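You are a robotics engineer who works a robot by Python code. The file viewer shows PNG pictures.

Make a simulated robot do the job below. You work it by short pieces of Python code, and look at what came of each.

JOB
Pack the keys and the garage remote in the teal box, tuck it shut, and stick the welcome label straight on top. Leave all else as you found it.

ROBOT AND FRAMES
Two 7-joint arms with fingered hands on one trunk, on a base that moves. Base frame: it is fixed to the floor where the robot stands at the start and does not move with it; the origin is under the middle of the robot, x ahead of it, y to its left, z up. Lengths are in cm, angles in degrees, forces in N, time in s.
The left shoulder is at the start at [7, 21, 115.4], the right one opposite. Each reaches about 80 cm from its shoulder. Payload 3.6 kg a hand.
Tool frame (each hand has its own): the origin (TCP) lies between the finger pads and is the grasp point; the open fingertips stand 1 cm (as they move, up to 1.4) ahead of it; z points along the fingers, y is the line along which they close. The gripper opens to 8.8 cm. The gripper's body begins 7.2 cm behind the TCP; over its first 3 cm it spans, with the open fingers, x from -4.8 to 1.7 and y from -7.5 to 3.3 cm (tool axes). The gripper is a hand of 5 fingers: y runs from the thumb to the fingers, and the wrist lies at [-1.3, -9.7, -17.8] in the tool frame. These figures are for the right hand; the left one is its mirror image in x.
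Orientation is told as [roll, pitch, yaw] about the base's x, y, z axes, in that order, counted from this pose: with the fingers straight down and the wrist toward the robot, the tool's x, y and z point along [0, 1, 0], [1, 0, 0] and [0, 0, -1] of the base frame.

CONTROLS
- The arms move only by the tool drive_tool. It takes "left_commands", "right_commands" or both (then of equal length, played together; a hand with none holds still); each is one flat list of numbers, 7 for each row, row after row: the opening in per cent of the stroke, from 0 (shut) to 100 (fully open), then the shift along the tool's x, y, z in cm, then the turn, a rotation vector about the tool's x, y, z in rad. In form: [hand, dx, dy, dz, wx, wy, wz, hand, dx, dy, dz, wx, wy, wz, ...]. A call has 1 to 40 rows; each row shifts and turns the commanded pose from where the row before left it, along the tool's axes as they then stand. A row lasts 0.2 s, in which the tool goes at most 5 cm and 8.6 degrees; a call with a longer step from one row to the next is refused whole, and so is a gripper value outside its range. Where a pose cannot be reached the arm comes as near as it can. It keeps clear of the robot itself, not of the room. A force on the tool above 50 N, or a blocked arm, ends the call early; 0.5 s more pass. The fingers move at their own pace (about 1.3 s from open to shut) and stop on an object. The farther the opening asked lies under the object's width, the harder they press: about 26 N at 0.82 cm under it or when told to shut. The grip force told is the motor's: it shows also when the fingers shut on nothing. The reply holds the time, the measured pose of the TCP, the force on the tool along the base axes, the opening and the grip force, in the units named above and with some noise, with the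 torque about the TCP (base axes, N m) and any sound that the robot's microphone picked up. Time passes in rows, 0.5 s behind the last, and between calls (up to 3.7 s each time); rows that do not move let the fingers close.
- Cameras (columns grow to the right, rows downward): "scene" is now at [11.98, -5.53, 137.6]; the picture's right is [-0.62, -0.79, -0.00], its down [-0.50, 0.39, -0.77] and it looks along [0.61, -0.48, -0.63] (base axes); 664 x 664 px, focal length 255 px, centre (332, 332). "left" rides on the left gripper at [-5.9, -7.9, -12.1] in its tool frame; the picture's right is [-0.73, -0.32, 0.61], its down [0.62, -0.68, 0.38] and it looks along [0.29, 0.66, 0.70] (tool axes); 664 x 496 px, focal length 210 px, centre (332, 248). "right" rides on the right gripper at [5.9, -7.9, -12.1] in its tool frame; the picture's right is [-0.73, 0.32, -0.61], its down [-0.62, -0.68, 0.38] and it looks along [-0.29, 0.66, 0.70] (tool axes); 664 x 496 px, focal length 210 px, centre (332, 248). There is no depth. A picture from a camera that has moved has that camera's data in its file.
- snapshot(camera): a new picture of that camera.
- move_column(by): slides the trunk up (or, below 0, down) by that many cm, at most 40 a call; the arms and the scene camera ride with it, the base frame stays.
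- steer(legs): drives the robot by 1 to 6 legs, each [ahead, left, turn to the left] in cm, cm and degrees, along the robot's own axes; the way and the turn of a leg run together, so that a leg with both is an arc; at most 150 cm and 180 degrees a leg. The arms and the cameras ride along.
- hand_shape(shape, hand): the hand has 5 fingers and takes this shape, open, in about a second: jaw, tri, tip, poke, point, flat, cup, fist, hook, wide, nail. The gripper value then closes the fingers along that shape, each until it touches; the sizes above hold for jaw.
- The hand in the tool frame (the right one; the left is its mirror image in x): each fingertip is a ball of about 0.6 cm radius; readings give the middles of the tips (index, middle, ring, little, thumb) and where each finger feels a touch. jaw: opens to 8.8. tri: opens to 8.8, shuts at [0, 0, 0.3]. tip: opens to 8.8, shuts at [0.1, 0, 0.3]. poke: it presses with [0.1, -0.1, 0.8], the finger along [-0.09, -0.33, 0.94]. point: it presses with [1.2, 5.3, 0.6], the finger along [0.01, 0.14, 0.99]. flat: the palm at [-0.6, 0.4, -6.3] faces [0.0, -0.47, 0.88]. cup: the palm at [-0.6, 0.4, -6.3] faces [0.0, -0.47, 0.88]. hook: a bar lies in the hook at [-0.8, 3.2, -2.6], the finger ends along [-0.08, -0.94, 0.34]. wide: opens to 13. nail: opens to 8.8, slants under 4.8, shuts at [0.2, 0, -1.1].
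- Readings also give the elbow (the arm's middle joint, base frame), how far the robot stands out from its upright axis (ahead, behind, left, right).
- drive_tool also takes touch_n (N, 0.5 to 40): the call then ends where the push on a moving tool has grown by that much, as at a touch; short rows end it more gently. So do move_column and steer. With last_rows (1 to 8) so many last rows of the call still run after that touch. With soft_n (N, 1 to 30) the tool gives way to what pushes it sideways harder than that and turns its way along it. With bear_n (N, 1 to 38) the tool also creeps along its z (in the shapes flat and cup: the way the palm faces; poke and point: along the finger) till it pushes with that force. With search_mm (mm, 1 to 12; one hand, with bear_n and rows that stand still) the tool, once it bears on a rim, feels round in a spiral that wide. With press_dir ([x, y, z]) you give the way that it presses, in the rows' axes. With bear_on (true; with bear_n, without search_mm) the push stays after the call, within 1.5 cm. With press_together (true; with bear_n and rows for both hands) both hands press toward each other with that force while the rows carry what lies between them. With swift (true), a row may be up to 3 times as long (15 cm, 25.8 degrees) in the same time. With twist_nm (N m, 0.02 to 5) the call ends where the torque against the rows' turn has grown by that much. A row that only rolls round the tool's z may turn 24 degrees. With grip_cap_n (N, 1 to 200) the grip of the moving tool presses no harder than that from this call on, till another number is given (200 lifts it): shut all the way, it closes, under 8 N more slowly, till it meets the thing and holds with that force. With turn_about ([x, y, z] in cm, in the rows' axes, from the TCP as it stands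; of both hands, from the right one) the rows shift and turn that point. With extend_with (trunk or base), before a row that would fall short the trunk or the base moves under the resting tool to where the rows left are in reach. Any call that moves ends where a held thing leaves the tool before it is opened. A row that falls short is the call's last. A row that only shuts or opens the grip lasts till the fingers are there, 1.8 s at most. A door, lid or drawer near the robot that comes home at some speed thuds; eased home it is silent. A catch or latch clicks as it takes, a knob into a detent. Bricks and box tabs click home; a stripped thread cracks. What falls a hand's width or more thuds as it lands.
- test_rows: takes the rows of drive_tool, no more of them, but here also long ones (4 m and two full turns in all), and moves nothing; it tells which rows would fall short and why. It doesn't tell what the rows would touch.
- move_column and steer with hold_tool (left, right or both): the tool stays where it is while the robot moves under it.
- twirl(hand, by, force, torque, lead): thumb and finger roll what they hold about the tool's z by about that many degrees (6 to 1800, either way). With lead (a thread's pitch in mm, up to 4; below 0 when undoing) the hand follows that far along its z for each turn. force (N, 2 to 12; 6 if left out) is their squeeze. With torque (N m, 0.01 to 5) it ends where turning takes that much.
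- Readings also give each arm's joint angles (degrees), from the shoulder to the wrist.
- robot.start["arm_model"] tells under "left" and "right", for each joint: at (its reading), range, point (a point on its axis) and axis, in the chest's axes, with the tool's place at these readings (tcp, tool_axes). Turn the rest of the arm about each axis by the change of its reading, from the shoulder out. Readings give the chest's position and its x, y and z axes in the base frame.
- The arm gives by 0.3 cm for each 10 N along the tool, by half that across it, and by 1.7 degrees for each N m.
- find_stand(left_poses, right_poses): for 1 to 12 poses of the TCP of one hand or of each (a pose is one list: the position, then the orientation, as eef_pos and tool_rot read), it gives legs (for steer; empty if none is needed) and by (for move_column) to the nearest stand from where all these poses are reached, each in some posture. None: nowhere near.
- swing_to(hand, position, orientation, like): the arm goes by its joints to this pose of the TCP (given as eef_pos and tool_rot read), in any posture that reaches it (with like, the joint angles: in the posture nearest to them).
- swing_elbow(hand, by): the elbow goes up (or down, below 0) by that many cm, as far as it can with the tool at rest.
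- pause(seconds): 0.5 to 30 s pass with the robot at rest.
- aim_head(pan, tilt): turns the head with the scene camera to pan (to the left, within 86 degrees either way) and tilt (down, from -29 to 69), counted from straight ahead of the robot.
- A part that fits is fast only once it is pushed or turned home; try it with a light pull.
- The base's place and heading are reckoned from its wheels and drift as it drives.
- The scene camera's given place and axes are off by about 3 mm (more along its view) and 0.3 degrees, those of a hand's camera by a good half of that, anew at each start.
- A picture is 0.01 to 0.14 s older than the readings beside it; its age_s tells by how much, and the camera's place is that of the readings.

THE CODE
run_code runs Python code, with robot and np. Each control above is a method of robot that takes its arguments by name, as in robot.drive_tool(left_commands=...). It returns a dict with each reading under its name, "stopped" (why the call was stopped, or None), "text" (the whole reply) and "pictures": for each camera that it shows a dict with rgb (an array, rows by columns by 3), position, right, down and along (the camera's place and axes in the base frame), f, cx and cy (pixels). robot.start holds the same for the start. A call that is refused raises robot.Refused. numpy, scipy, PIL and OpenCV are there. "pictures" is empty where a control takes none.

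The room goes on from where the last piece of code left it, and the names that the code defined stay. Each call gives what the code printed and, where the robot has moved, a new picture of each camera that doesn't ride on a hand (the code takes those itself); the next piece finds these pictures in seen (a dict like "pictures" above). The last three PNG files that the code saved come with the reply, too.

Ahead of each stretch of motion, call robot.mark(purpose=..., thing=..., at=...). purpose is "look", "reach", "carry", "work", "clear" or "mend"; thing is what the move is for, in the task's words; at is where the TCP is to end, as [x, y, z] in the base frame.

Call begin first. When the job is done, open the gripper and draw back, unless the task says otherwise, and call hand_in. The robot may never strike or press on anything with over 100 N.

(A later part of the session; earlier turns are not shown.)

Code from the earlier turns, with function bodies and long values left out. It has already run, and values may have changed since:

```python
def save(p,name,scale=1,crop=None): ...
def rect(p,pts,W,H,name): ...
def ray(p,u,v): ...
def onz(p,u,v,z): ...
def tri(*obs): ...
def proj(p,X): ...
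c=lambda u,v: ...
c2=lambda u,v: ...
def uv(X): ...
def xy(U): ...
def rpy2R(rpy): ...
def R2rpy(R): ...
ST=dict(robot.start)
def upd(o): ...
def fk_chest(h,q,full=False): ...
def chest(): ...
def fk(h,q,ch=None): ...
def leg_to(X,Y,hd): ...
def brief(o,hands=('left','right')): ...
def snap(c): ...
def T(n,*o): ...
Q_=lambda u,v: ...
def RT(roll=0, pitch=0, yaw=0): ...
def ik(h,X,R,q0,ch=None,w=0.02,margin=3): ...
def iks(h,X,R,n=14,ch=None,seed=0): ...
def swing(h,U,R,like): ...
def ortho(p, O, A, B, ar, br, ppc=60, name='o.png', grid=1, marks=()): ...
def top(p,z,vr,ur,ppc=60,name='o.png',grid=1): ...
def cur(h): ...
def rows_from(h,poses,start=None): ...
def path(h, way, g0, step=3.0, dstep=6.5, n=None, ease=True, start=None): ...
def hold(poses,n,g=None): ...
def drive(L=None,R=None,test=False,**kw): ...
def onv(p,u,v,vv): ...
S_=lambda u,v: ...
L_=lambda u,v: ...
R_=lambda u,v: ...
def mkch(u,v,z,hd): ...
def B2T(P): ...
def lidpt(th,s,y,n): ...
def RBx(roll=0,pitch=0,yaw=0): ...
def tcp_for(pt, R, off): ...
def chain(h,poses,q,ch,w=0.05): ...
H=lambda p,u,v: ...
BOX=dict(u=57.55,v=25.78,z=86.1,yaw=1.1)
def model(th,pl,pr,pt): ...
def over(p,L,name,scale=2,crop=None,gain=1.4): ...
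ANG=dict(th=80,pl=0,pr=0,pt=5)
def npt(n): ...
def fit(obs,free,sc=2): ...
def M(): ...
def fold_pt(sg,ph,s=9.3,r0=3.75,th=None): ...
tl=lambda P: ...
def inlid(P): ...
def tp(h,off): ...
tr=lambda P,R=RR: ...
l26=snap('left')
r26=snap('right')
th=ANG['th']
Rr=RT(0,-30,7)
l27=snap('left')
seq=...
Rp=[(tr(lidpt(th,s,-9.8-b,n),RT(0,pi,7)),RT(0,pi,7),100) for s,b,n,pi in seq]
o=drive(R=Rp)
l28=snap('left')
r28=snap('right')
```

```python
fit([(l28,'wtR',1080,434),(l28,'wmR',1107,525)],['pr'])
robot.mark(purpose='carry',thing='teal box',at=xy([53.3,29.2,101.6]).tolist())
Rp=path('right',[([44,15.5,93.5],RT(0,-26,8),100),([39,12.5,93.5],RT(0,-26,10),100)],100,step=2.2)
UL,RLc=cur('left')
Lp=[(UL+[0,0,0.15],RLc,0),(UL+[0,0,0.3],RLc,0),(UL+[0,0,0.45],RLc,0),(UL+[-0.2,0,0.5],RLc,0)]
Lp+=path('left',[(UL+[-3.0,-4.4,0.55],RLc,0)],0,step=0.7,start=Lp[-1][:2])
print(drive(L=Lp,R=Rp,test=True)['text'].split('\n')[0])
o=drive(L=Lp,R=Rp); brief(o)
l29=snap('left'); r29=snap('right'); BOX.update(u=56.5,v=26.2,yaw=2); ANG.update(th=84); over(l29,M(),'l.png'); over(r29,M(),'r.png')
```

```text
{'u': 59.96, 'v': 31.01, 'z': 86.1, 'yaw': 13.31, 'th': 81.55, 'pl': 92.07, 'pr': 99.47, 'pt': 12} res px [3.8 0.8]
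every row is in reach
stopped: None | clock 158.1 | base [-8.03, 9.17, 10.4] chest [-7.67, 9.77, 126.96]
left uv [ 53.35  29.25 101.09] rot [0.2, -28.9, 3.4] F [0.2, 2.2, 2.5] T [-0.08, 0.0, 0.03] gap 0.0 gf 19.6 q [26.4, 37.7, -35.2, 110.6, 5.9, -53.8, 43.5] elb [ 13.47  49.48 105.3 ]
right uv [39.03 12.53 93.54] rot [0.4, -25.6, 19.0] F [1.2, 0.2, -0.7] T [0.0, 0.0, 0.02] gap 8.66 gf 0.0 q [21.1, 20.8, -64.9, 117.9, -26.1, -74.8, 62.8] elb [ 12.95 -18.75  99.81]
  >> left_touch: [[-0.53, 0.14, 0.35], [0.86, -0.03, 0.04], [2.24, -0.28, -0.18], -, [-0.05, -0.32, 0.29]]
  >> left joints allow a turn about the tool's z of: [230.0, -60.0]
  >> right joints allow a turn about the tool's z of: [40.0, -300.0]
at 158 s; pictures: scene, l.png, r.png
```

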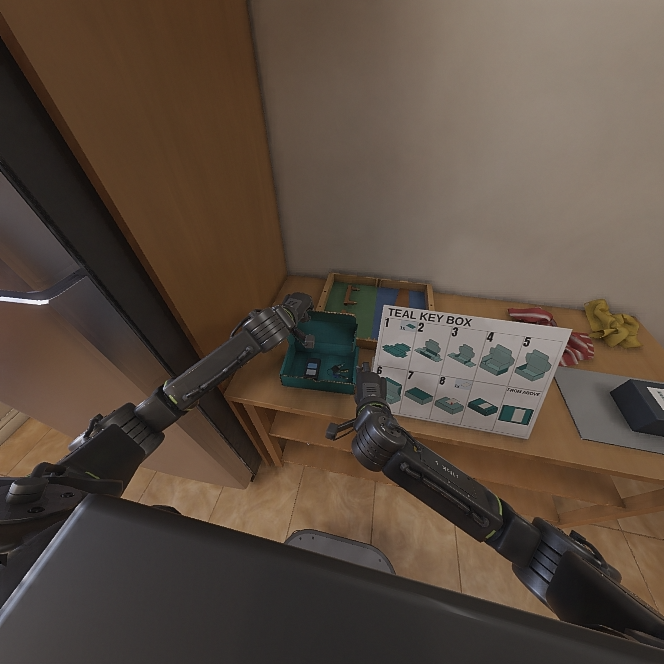

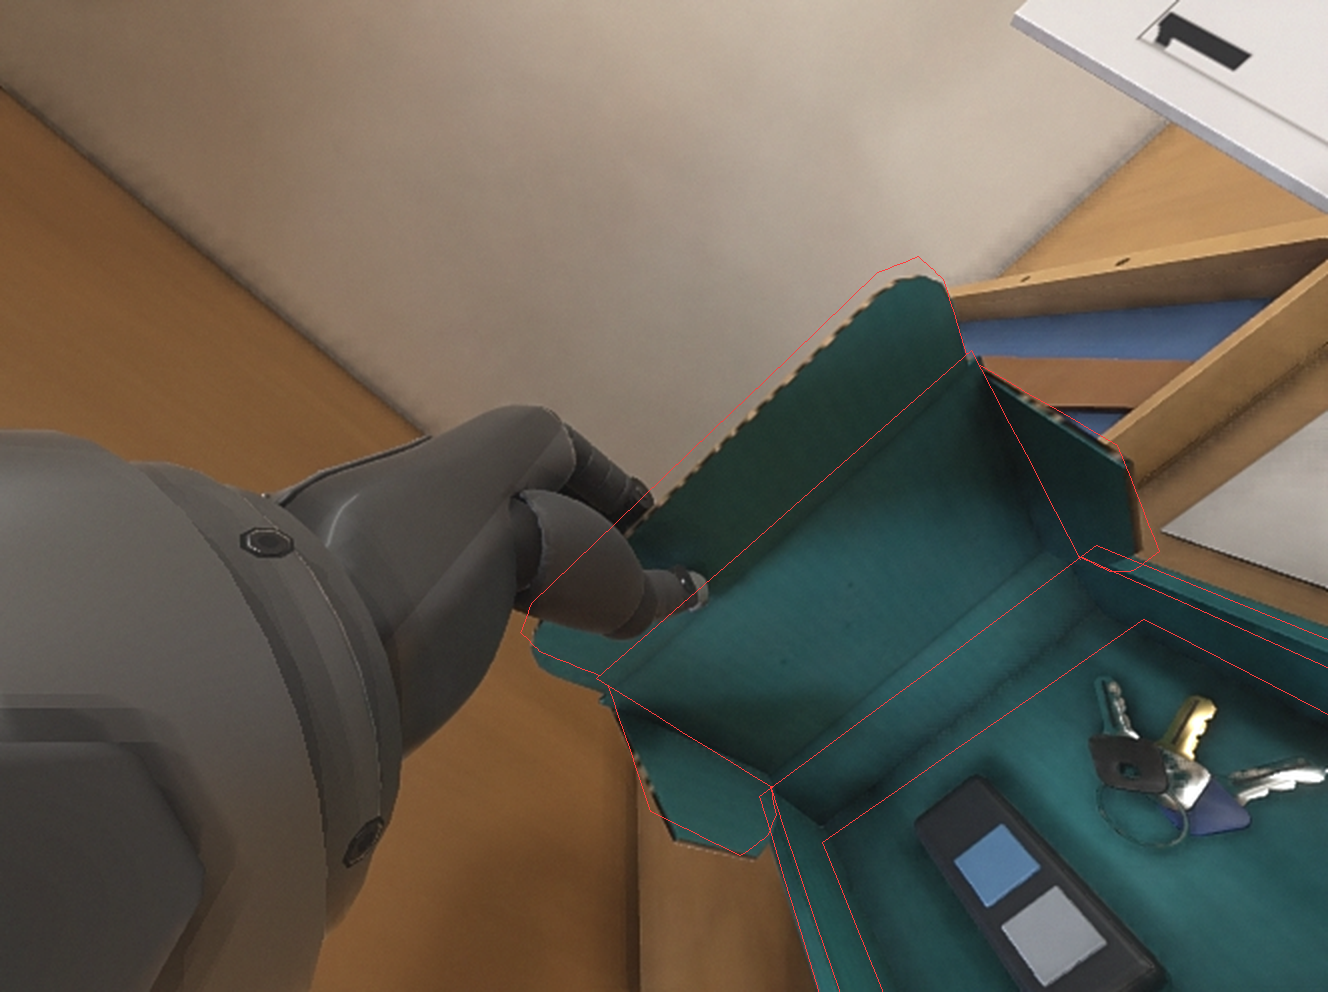

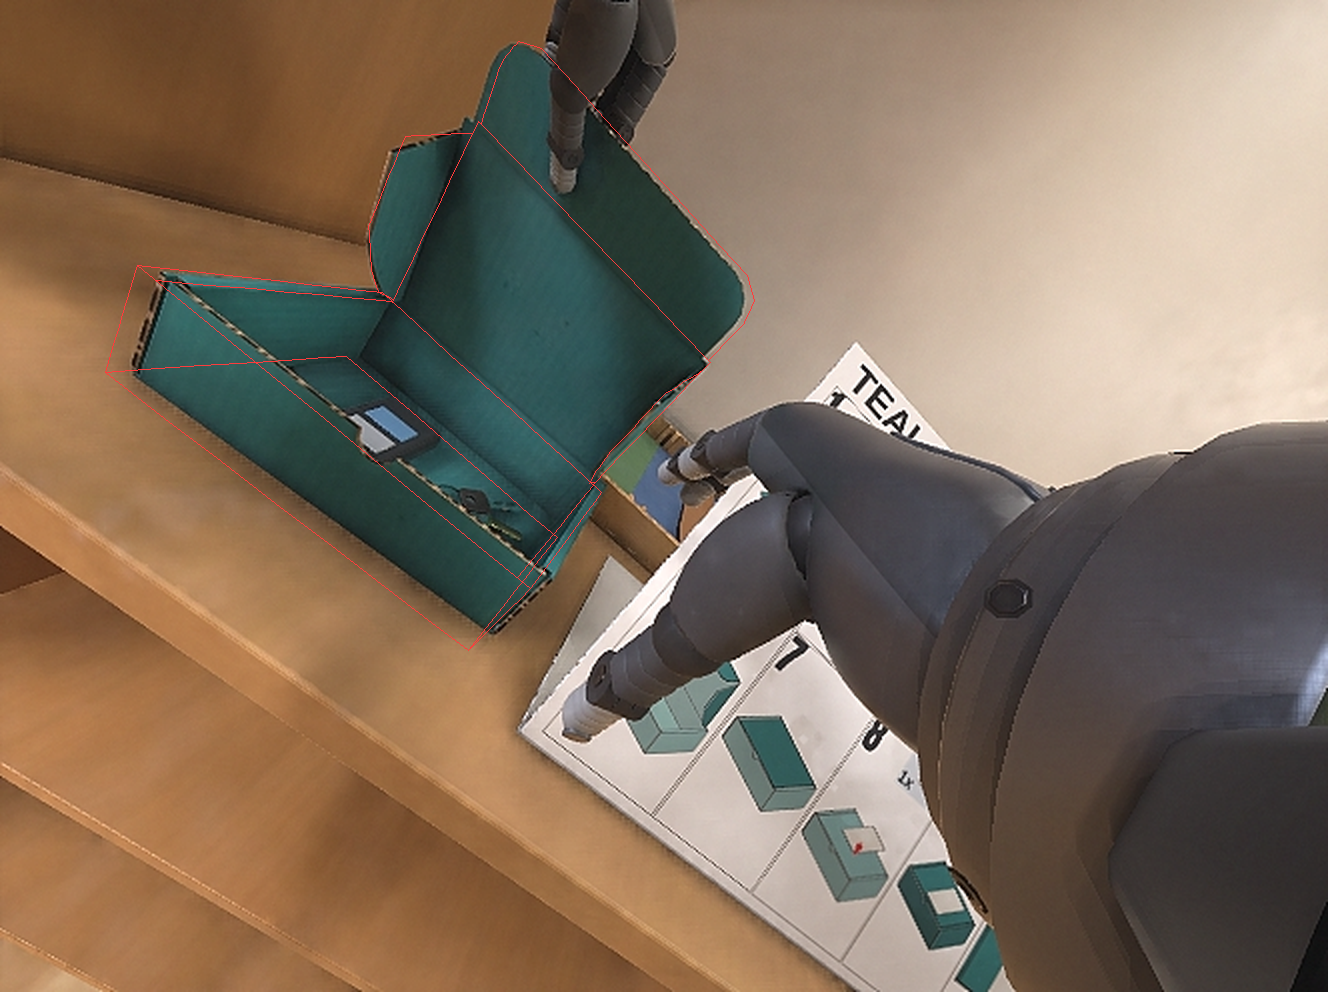

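```python
fit([(l29,'tcR',980,357),(l29,'tcL',599,700),(l29,'wtR',1131,463),(l29,'wmR',1141,556),(l29,'wtL',675,843),(l29,'wmL',757,858),
     (r29,'FRb',494,635),(r29,'FRt',554,578),(r29,'FLt',160,270),(r29,'FLb',133,375),(r29,'BRt',603,487),(r29,'tcL',468,117),(r29,'wtL',391,153),(r29,'wmL',369,243),(r29,'tcR',708,364)],['u','v','yaw','th','pl','pr'])
print('pinch',inlid(cur('left')[0]), 'thumb touch',inlid(tp('left',[-0.05,-0.32,0.29])))
def tuckpt(th,ph,r_,y,m=0):  # r_ from the crease along the tuck, m outward of its outer side
    f=np.radians(ph); return lidpt(th,13.3+r_*np.cos(f)+m*np.sin(f),y,r_*np.sin(f)-m*np.cos(f))
for yawh in (-6,4,15):
  Lp=[]
  for t in np.linspace(0.08,1,12):
    ph=8+100*t; th=77+13*min(1,t*1.6); pit=-29-52*t
    Lp.append((tuckpt(th,ph,2.2,3.3),RT(0,pit,-6+(yawh+6)*min(1,2*t)),0))
  print(yawh,drive(L=Lp,test=True)['text'].split('\n')[0])
  q=ST['left_joint angles']
  for U,R,g in Lp[1::2]:
    q,e,a=ik('left',xy(U),R,q,w=0.05,margin=0.5); pts=fk('left',q)[2]
    print(U,q.round(0),round(e,2),uv(pts[3]).round(0),uv(pts[5]).round(0))
```

```text
{'u': 57.57, 'v': 26.41, 'z': 86.1, 'yaw': 4.48, 'th': 76.13, 'pl': 93.69, 'pr': 99.46, 'pt': 12} res px [1.1 1.7 0.7 1.1 1.8 1.  2.2 2.2 2.8 0.7 1.2 1.8 0.6 1.2 0.6]
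pinch [15.51  3.15  0.28] thumb touch [15.15  3.13  0.52]
-6 every row is in reach
[ 53.88  29.43 101.04] [ 21.  35. -32. 110.  -5. -44.  47.] 0.0 [ 12.  49. 104.] [ 36.  33. 109.]
[ 54.29  29.47 100.82] [ 14.  31. -27. 107. -18. -33.  51.] 0.0 [ 10.  47. 101.] [ 35.  33. 106.]
[ 54.8   29.51 100.47] [  9.  21. -18. 103. -31. -19.  52.] 0.0 [ 8. 42. 99.] [ 35.  33. 103.]
[55.2  29.54 99.99] [  5.   7.  -6.  96. -38.   0.  45.] 0.0 [ 6. 36. 97.] [35. 33. 99.]
[55.12 29.53 99.35] [  5.  -3.   4.  88. -36.  19.  35.] 0.0 [ 6. 31. 97.] [35. 33. 96.]
[55.23 29.54 98.72] [  8.  -8.  10.  78. -32.  36.  27.] 0.0 [ 8. 29. 97.] [36. 33. 92.]
4 every row is in reach
[ 53.88  29.43 101.04] [ 20.  33. -32. 110.  -9. -48.  49.] 0.0 [ 12.  48. 103.] [ 35.  32. 109.]
[ 54.29  29.47 100.82] [ 15.  27. -28. 108. -27. -41.  56.] 0.0 [ 10.  45. 101.] [ 35.  31. 106.]
[ 54.8   29.51 100.47] [ 10.  19. -23. 103. -49. -32.  67.] 0.0 [ 8. 41. 98.] [ 35.  29. 103.]
[55.2  29.54 99.99] [ 10.  20. -26.  96. -77. -30.  95.] 0.01 [ 8. 41. 98.] [35. 29. 99.]
[55.12 29.53 99.35] [ 14.  24. -35.  89. -97. -41. 119.] 0.0 [ 10.  43. 100.] [35. 29. 96.]
[55.23 29.54 98.72] [  18.   24.  -42.   79. -110.  -52.  134.] 0.0 [ 11.  43. 100.] [36. 29. 92.]
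15 every row is in reach
[ 53.88  29.43 101.04] [ 20.  31. -33. 110. -13. -52.  51.] 0.0 [ 12.  47. 102.] [ 35.  30. 109.]
[ 54.29  29.47 100.82] [ 16.  25. -31. 107. -35. -49.  61.] 0.0 [ 11.  44. 100.] [ 35.  28. 106.]
[ 54.8   29.51 100.47] [ 15.  19. -33. 101. -57. -50.  75.] 0.0 [10. 41. 99.] [ 35.  26. 103.]
[55.2  29.54 99.99] [ 16.  20. -36.  94. -74. -50.  92.] 0.0 [11. 41. 99.] [35. 26. 99.]
[55.12 29.53 99.35] [ 18.  21. -42.  87. -89. -55. 108.] 0.0 [ 11.  42. 100.] [36. 26. 96.]
[55.23 29.54 98.72] [  21.   21.  -47.   77. -100.  -63.  121.] 0.0 [ 13.  41. 100.] [36. 26. 92.]
at 158 s; pictures: scene
```

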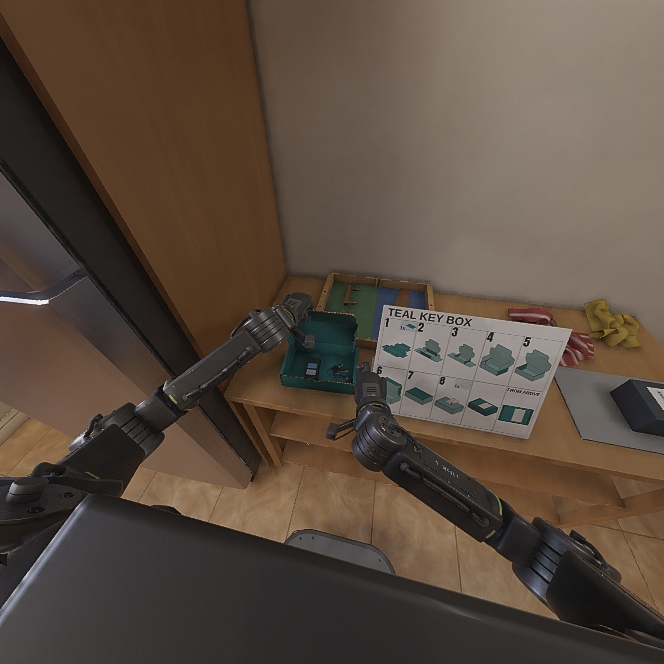

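```python
robot.mark(purpose='work',thing='tuck flap of the lid',at=xy(tuckpt(90,98,2.2,3.2,0.2)).tolist())
UL,RLc=cur('left'); e0=UL-tuckpt(76.1,12,2.2,3.15,0.2); print(e0)
Lp=[]
for t in [0.03,0.09,0.17,0.26,0.36,0.46,0.56,0.66,0.76,0.85,0.93,0.98,1]:
    ph=12+87*t; th=76.1+14.4*min(1,t*1.9); pit=-29-52*max(0,(t-0.12)/0.88)
    Lp.append((tuckpt(th,ph,2.2,3.15,0.2)+e0*(1-t),RT(0,pit,-6+9*min(1,1.6*t)),0))
print(drive(L=Lp,test=True)['text'].split('\n')[0])
o=drive(L=Lp,grip_cap_n=14,touch_n=20); brief(o,['left'])
l30=snap('left'); r30=snap('right'); ANG.update(th=90.5,pt=99); over(l30,M(),'l.png'); over(r30,M(),'r.png')
```

```text
[-0.02  0.    0.01]
every row is in reach
stopped: None | clock 161.3 | base [-8.03, 9.17, 10.4] chest [-8.02, 9.53, 127.07]
left uv [55.22 29.4  99.63] rot [-0.6, -81.4, 13.3] F [-4.4, 1.1, 11.0] T [0.14, 0.09, 0.03] gap 0.0 gf 14.1 q [13.9, 19.8, -32.6, 80.2, -119.0, -45.5, 137.7] elb [ 9.9  40.81 99.01]
  >> left_touch: [[-0.63, -0.05, 0.27], [0.98, 0.06, 0.24], [2.21, -0.06, -0.06], [3.58, 0.13, -1.09], [0.12, -0.3, 0.26]]
  >> left joints allow a turn about the tool's z of: [240.0, -80.0]
at 161 s; pictures: scene, l.png, r.png
```

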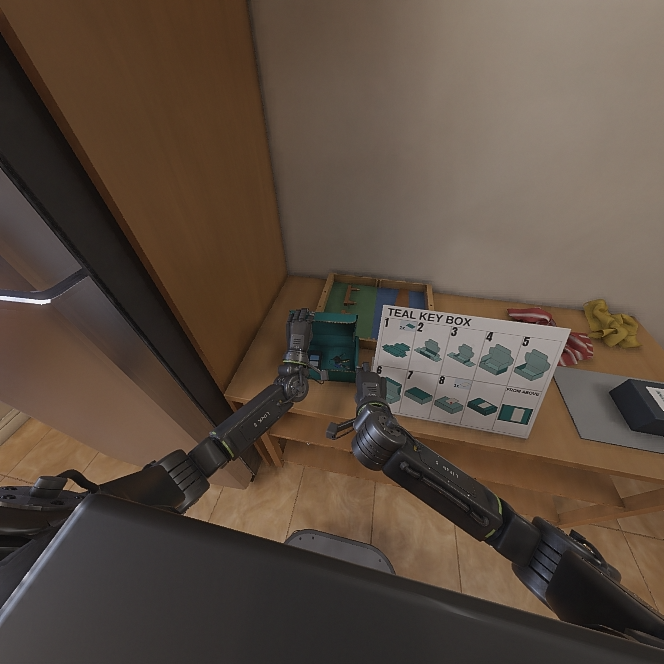

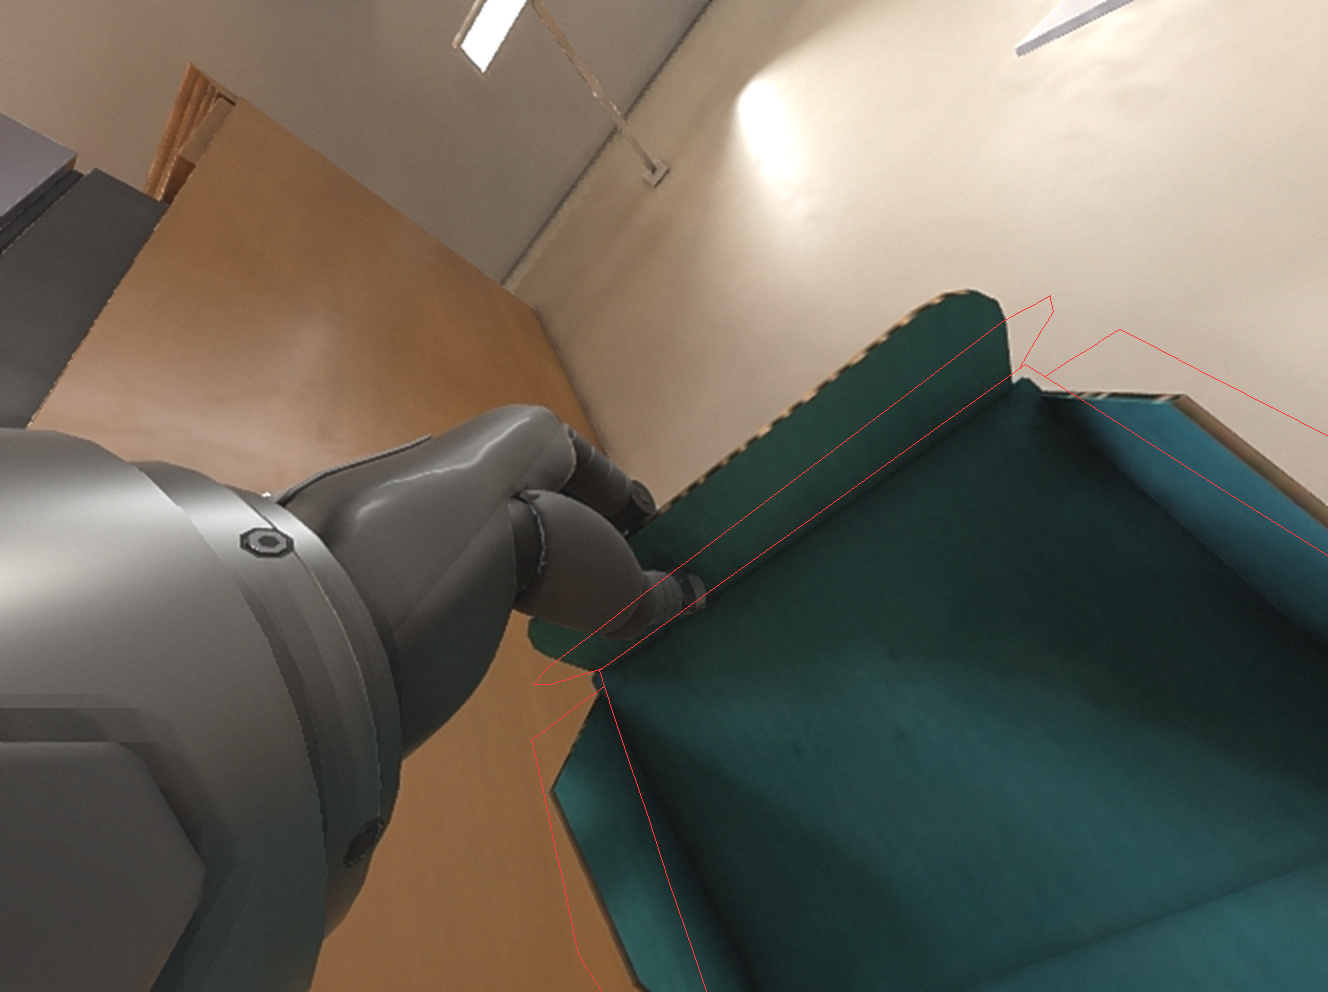

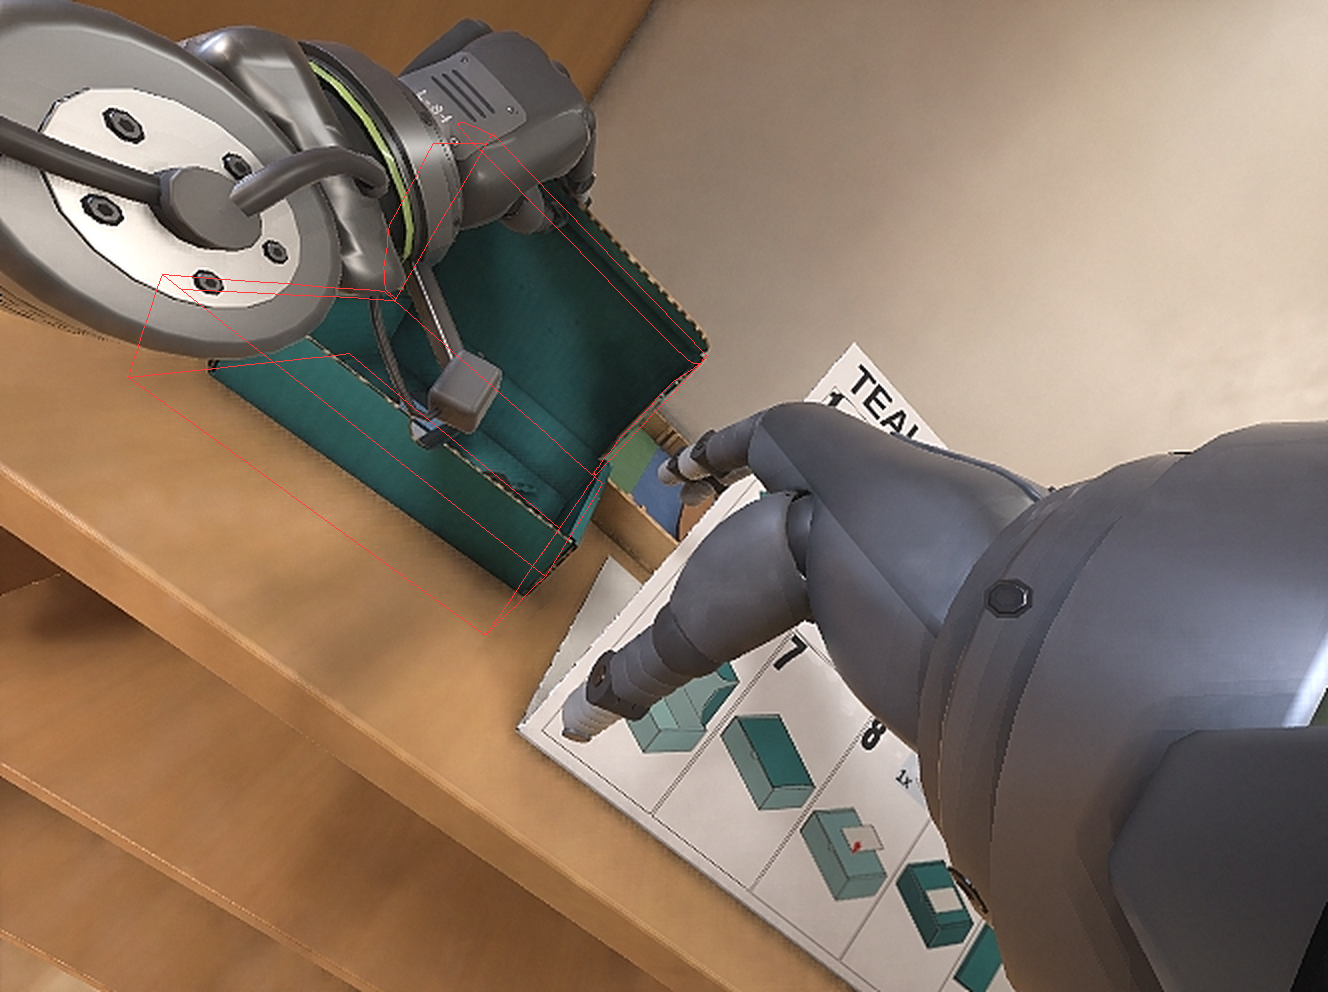

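```python
print(BOX, ANG)
s31=snap('scene'); l31=snap('left'); r31=snap('right')
save(s31,'s31.png',2); save(l31,'l31.png',2); save(r31,'r31.png',2)
```

```text
{'u': 57.57369238992852, 'v': 26.412767739091596, 'z': 86.1, 'yaw': 4.481121150488587} {'th': 90.5, 'pl': 93.6917447469198, 'pr': 99.45780054047397, 'pt': 99}
at 161 s; pictures: s31.png, l31.png, r31.png
```

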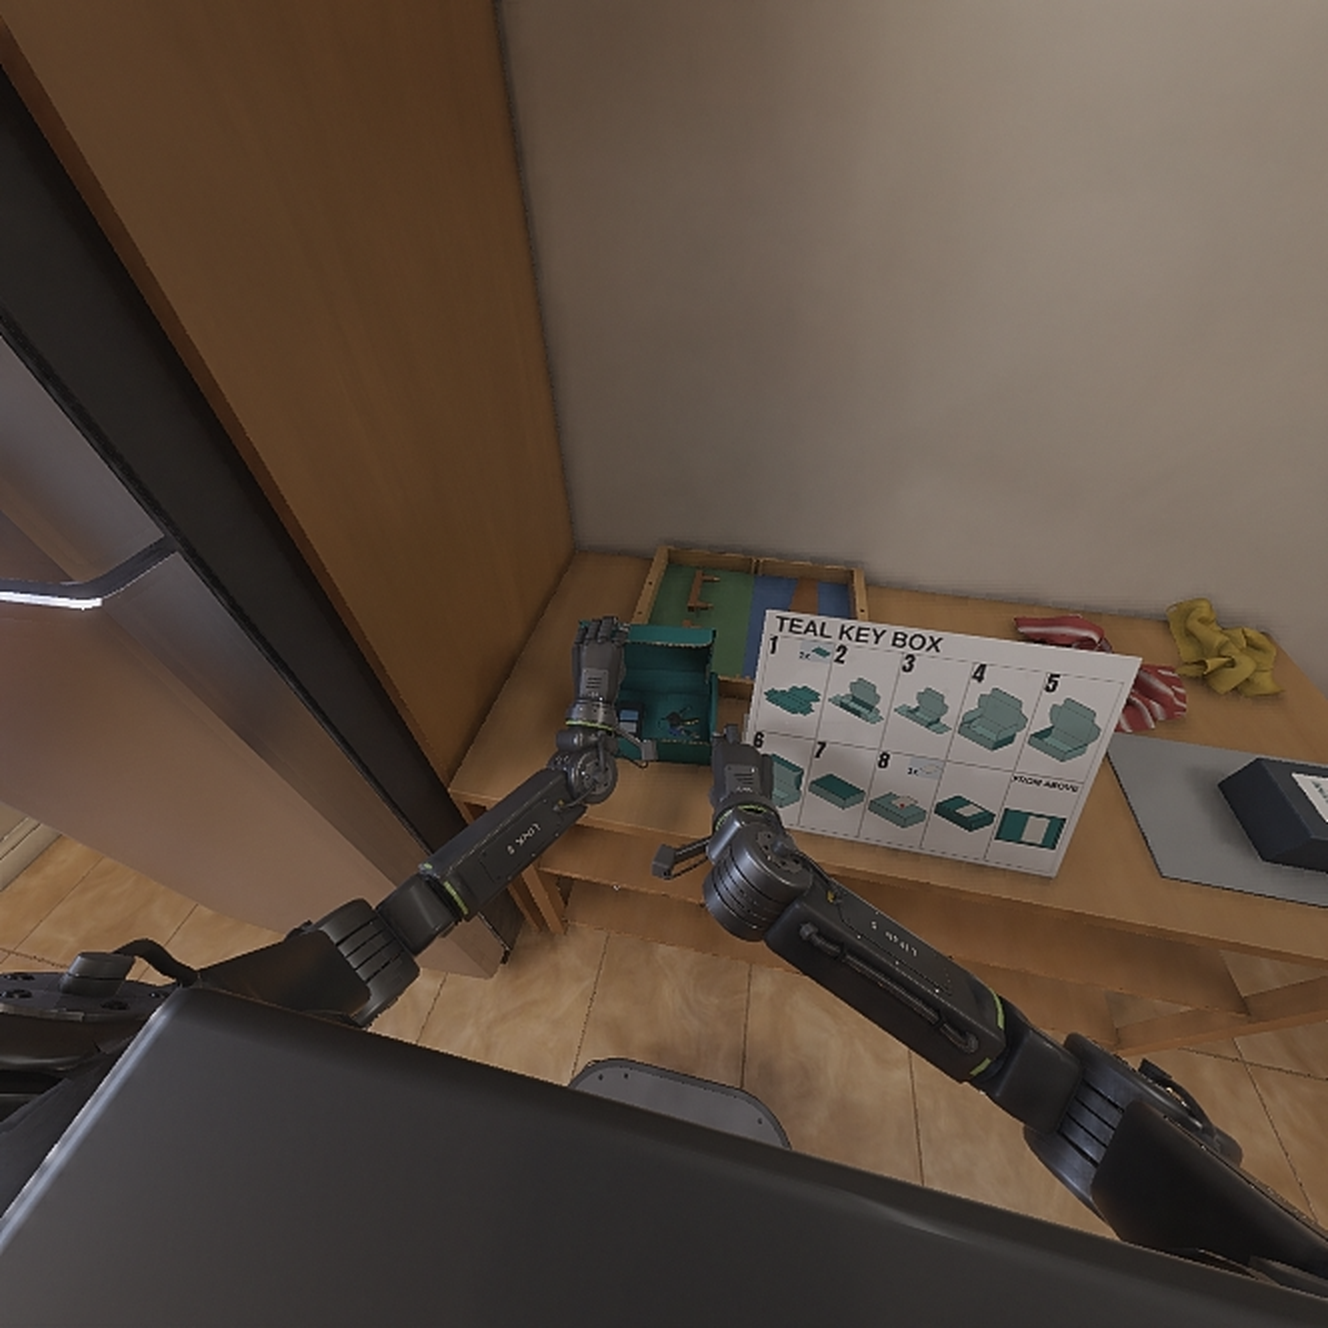

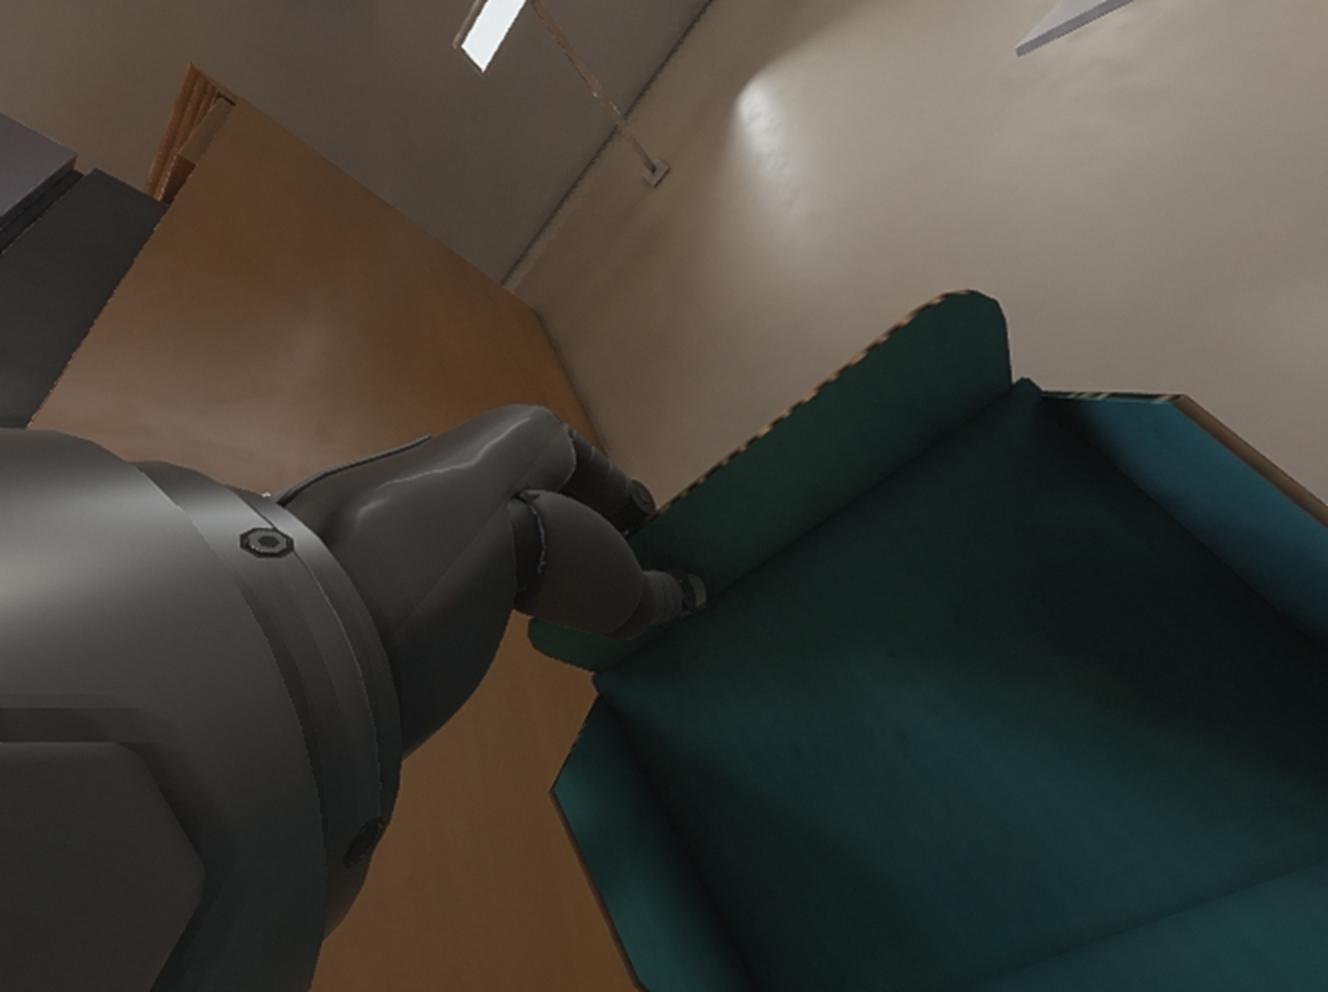

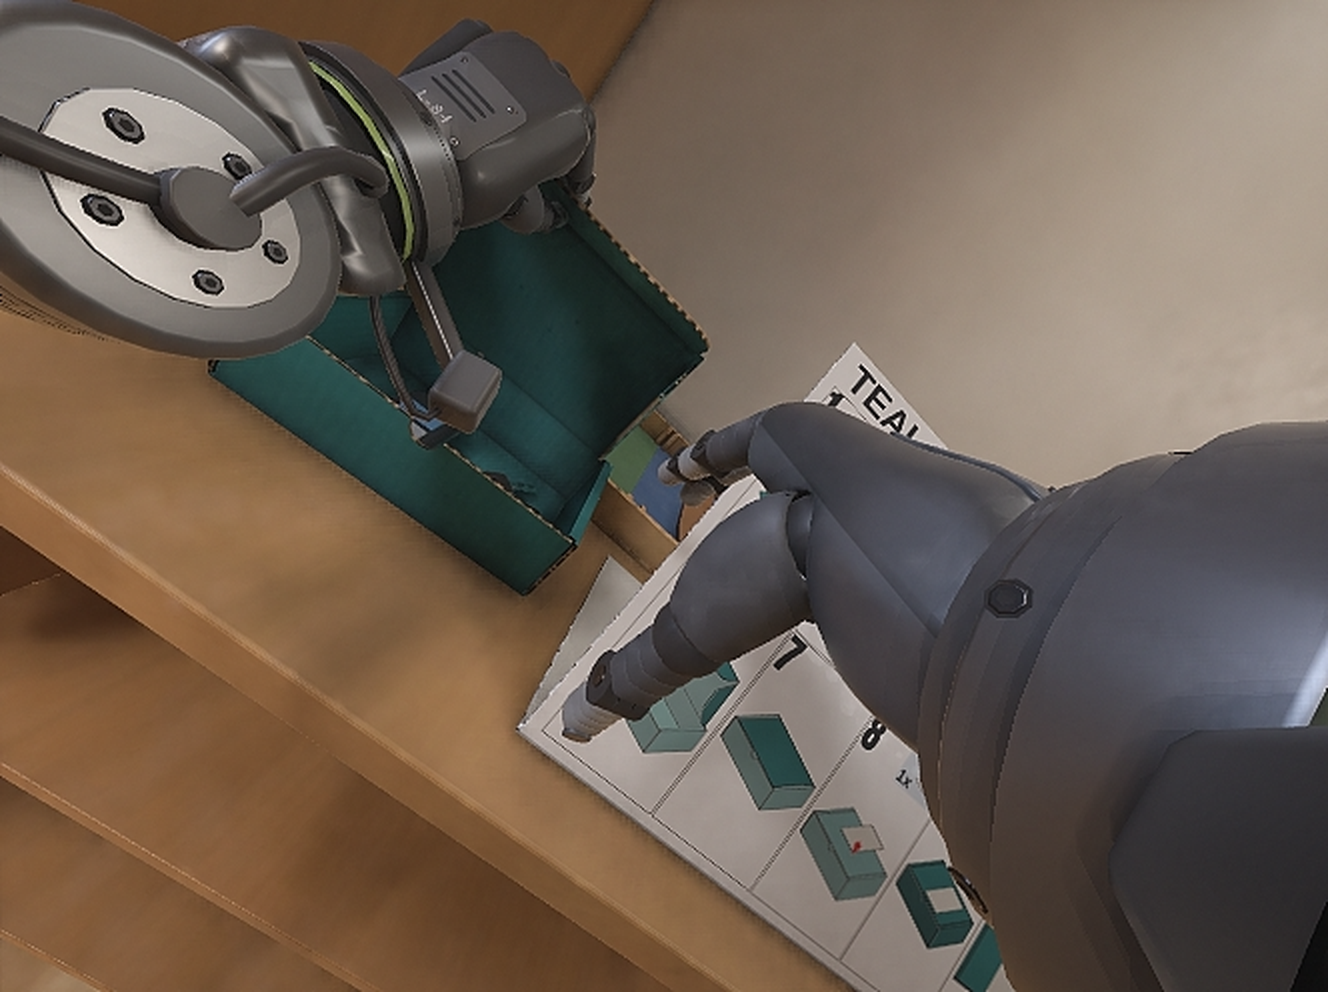

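```python
obs=[(r31,'FRb',524,597),(r31,'FRt',577,543),(r31,'FLb',208,372),(r31,'BRt',613,465),(r31,'tcR',706,352),
(l31,'tcR',1027,378),(l31,'tcL',593,683),(l31,'wtR',1180,398),(l31,'wtL',551,793),(l31,'wmL',638,985),(l31,'teR',990,293),(l31,'teL',531,635)]
BOX['u']=61;ANG['th']=77;ANG['pt']=68
fit(obs,['u','v','yaw','th','pl','pr','pt'])
over(l31,M(),'a.png'); over(r31,M(),'b.png'); over(s31,M(),'c.png',scale=6,crop=(270,280,400,410))
print(inlid(cur('left')[0]))
```

```text
{'u': 61.13, 'v': 26.91, 'z': 86.1, 'yaw': 7.61, 'th': 75.75, 'pl': 90.87, 'pr': 98.75, 'pt': 61.24} res px [1.1 0.8 1.8 0.9 3.4 1.7 2.  1.2 1.3 1.1 1.2 1.3]
[14.47  3.25  2.03]
at 161 s; pictures: a.png, b.png, c.png
```

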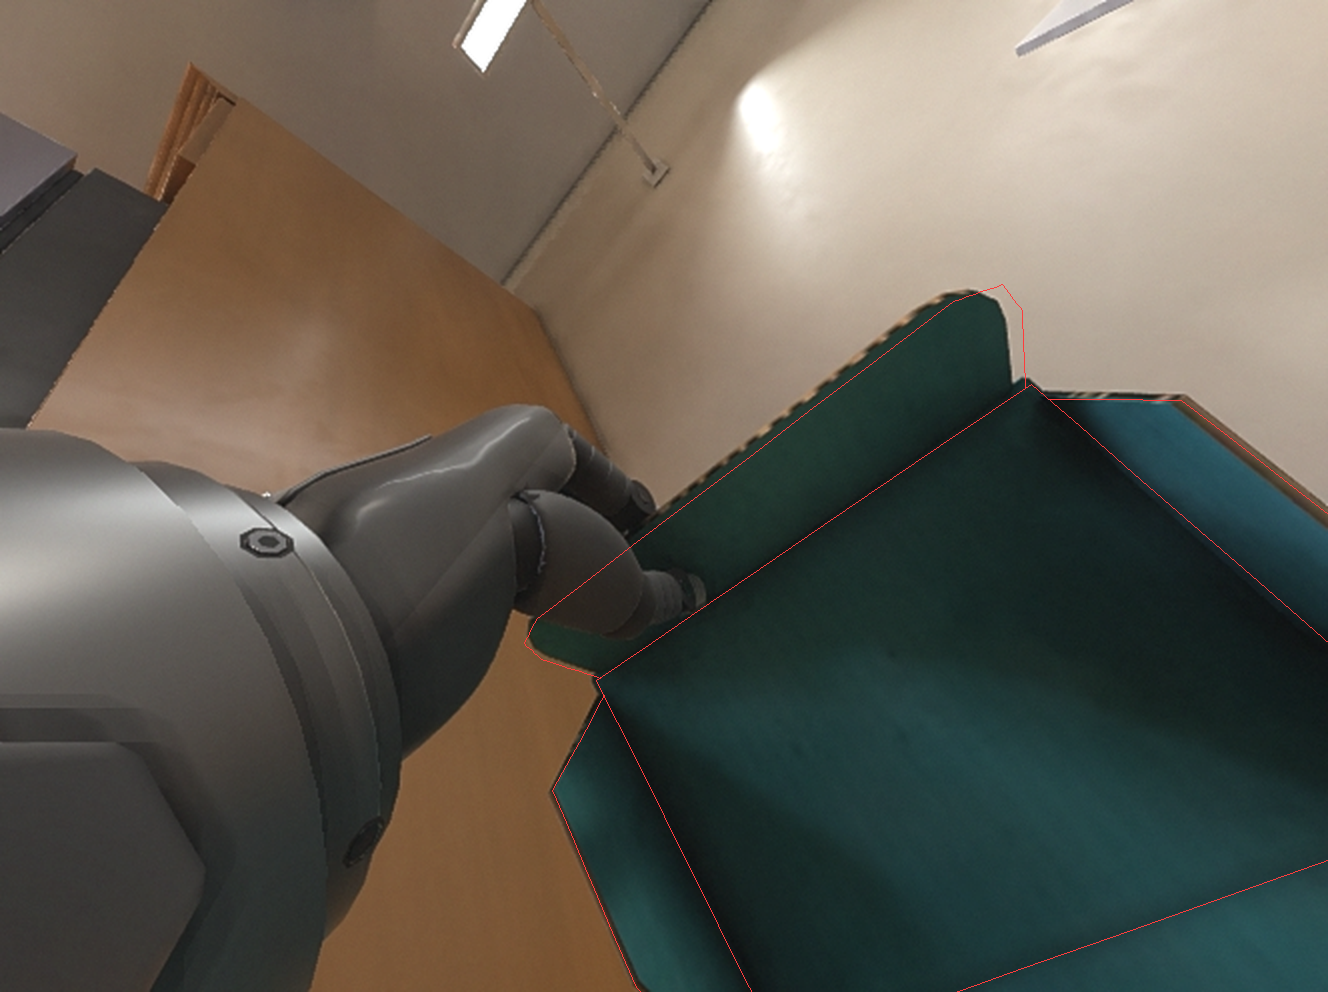

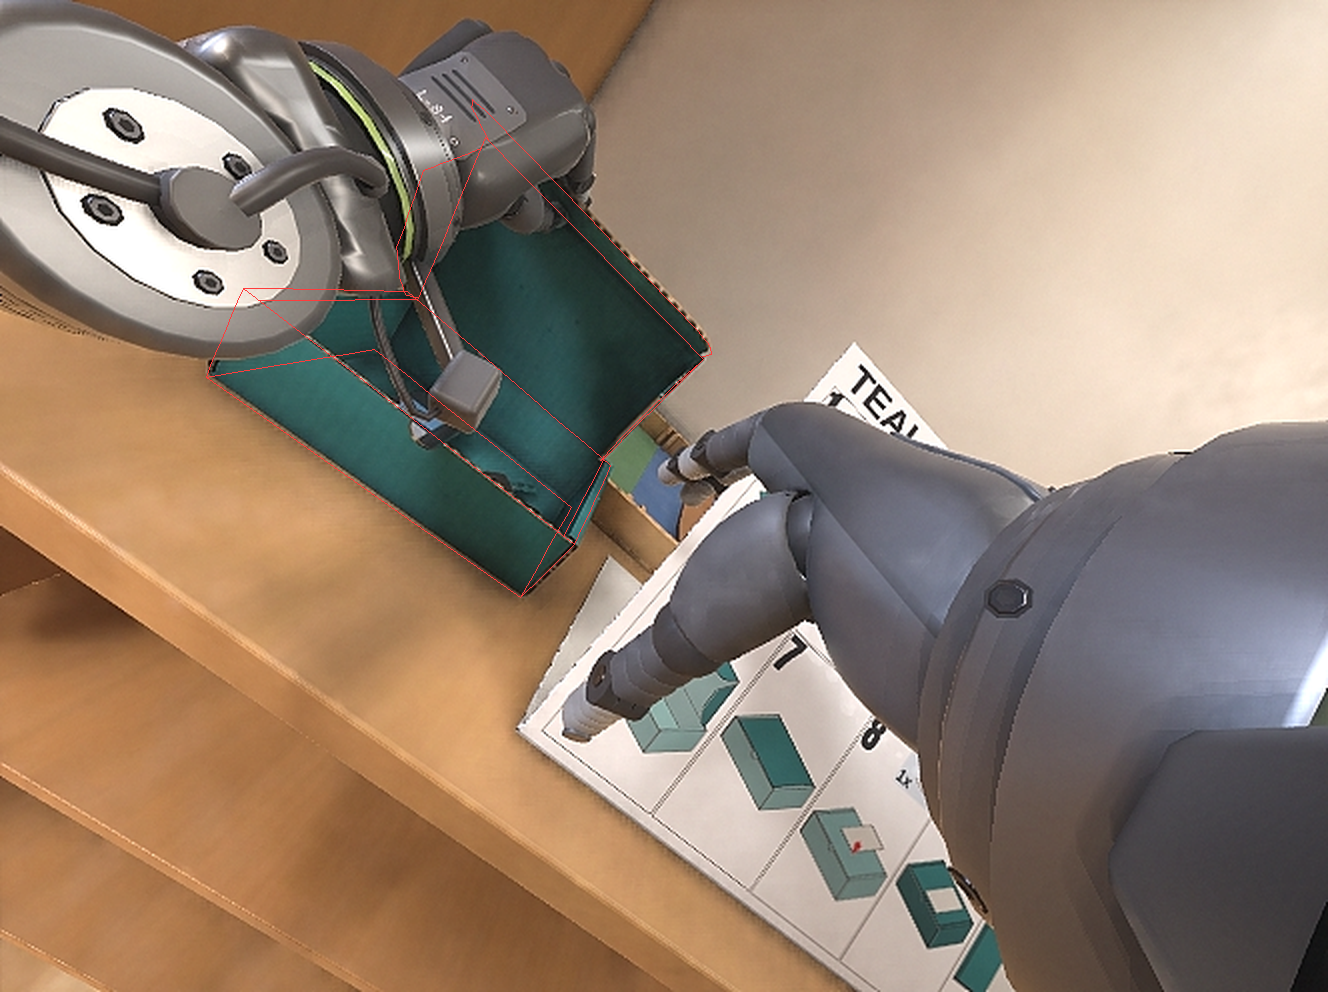

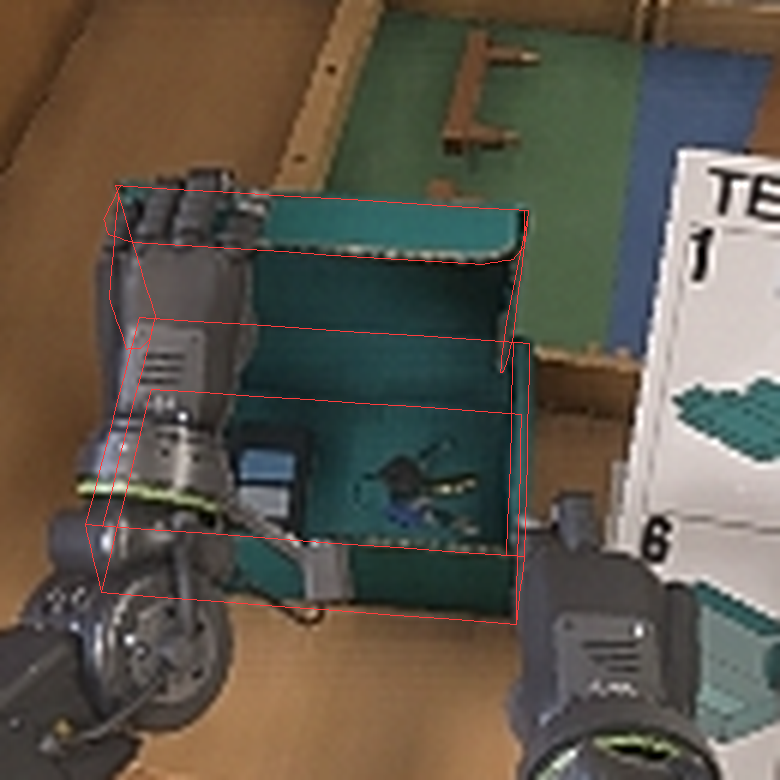

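```python
print(ST['text'])
U,R=cur('left')
F=np.array(ST['left_ft_force']);Tq=np.array(ST['left_wrist_torque'])
print('F uv',uv(F),'T uv',uv(Tq))
C=lidpt(ANG['th'],13.3,3.25,0); Hh=lidpt(ANG['th'],0,3.25,0)
print('crease',C,'hinge',Hh)
print('M about crease',uv(Tq)*100+np.cross(U-C,uv(F)),'about hinge',uv(Tq)*100+np.cross(U-Hh,uv(F)))
print('left cam',uv(l31['position']),'right cam',uv(r31['position']))
```

```text
clock: 161.3
left_eef_pos: [49.61, 38.11, 99.63]
left_tool_rot: [-0.6, -81.4, 13.3]
left_ft_force: [-4.4, 1.1, 11.0]
left_wrist_torque: [0.14, 0.09, 0.03]
left_finger_gap: 0.0
left_finger_force: 14.1
left_shape: jaw
left_fingertips: [[-0.57, 0.29, 0.31], [0.95, 0.42, 0.14], [2.24, 0.39, -0.19], [3.61, 0.59, -0.97], [0.15, -0.7, 0.26]]
left_touch: [[-0.63, -0.05, 0.27], [0.98, 0.06, 0.24], [2.21, -0.06, -0.06], [3.58, 0.13, -1.09], [0.12, -0.3, 0.26]]
left_joint angles: [13.9, 19.8, -32.6, 80.2, -119.0, -45.5, 137.7]
left_elbow: [3.03, 41.88, 99.01]
right_eef_pos: [36.29, 18.87, 93.59]
right_tool_rot: [0.4, -25.7, 19.0]
right_ft_force: [-0.3, 0.1, -0.4]
right_wrist_torque: [0.0, 0.0, -0.01]
right_finger_gap: 8.66
right_finger_force: 0.0
right_shape: tri
right_fingertips: [[0.7, 5.05, 0.18], [-0.64, 5.08, 0.36], [-2.07, -0.63, -4.59], [-3.04, -0.73, -5.13], [0.02, -4.99, 0.09]]
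right_joint angles: [21.2, 20.7, -64.8, 117.6, -25.9, -74.6, 62.8]
right_elbow: [15.68, -16.08, 99.81]
left joints allow a turn about the tool's z of: [240.0, -80.0]
trunk travel left (down, up): [-80.6, 13.4]
robot x, y, heading: [-8.03, 9.17, 10.4]
stands out: [62.8, 26.7, 37.5, 36.0]
chest position: [-8.02, 9.53, 127.07]
chest axes: [[0.9843, 0.1765, 0.0003], [-0.1765, 0.9843, -0.0003], [-0.0003, 0.0002, 1.0]]
head pan, tilt: [11.9, 47.0]
F uv [-4.16  1.81 11.  ] T uv [0.15 0.07 0.03]
crease [57.45 29.7  98.99] hinge [60.7  30.13 86.1 ]
M about crease [10.84 28.46 -2.29] about hinge [-17.28  10.55  -9.97]
left cam [42.24 22.87 93.68] right cam [ 25.73  16.09 101.26]
at 161 s; pictures: none, as the robot has not moved
```

```python
def moments(y=3.25):
    U,R=cur('left'); F=uv(np.array(ST['left_ft_force']));Tq=uv(np.array(ST['left_wrist_torque']))*100
    C=lidpt(ANG['th'],13.3,y,0); Hh=lidpt(ANG['th'],0,y,0)
    print('F',F,'Mcrease',Tq+np.cross(U-C,F),'Mhinge',Tq+np.cross(U-Hh,F))
o=upd(robot.pause(seconds=1.0)); brief(o,['left']); print(o['text'][:900]); moments()
```

```text
stopped: None | clock 162.3 | base [-8.03, 9.17, 10.4] chest [-8.01, 9.54, 127.07]
left uv [55.22 29.42 99.61] rot [-0.3, -81.4, 13.0] F [-4.7, 2.3, 10.7] T [0.13, 0.06, -0.01] gap 0.0 gf 13.8 q [13.9, 19.9, -32.6, 80.2, -119.0, -45.5, 137.6] elb [ 9.9  40.81 99.01]
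  >> left_mean force: [-3.64, 1.29, 10.73]
  >> left_touch: [[-0.57, 0.01, 0.25], [0.94, 0.01, 0.23], [2.19, 0.07, -0.12], [3.6, 0.08, -1.09], [-0.01, -0.3, 0.34]]
  >> right_mean force: [0.12, 0.04, -0.08]
clock: 162.3
left_eef_pos: [49.61, 38.13, 99.61]
left_tool_rot: [-0.3, -81.4, 13.0]
left_ft_force: [-4.7, 2.3, 10.7]
left_mean force: [-3.64, 1.29, 10.73]
left_wrist_torque: [0.13, 0.06, -0.01]
left_finger_gap: 0.0
left_finger_force: 13.8
left_shape: jaw
left_fingertips: [[-0.57, 0.29, 0.31], [0.9, 0.38, 0.17], [2.24, 0.39, -0.19], [3.59, 0.44, -1.06], [-0.01, -0.76, 0.34]]
left_touch: [[-0.57, 0.01, 0.25], [0.94, 0.01, 0.23], [2.19, 0.07, -0.12], [3.6, 0.08, -1.09], [-0.01, -0.3, 0.34]]
left_joint angles: [13.9, 19.9, -32.6, 80.2, -119.0, -45.5, 137.6]
left_elbow: [3.03, 41.88, 99.01]
right_eef_pos: [36.3, 18.87, 93.59]
right_tool_rot: [0.4, -25.7, 19.0]
right_ft_force: [0.5, -0.9, 0.3]
right_mean force: [0.12, 0.04, -0.08]
right_wrist_torque: [-0.01, 0.01, 0.03]
right_finger_gap: 8.66
right_finger_force: 0.0
right_shape: tri
right_fingertips: [[0.7, 5.05, 0.18], [-0.64, 5.08, 0.36], [-
F [-4.26  3.04 10.7 ] Mcrease [ 8.93 24.99 -8.98] Mhinge [-34.95   4.84 -20.7 ]
at 162 s; pictures: scene
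```

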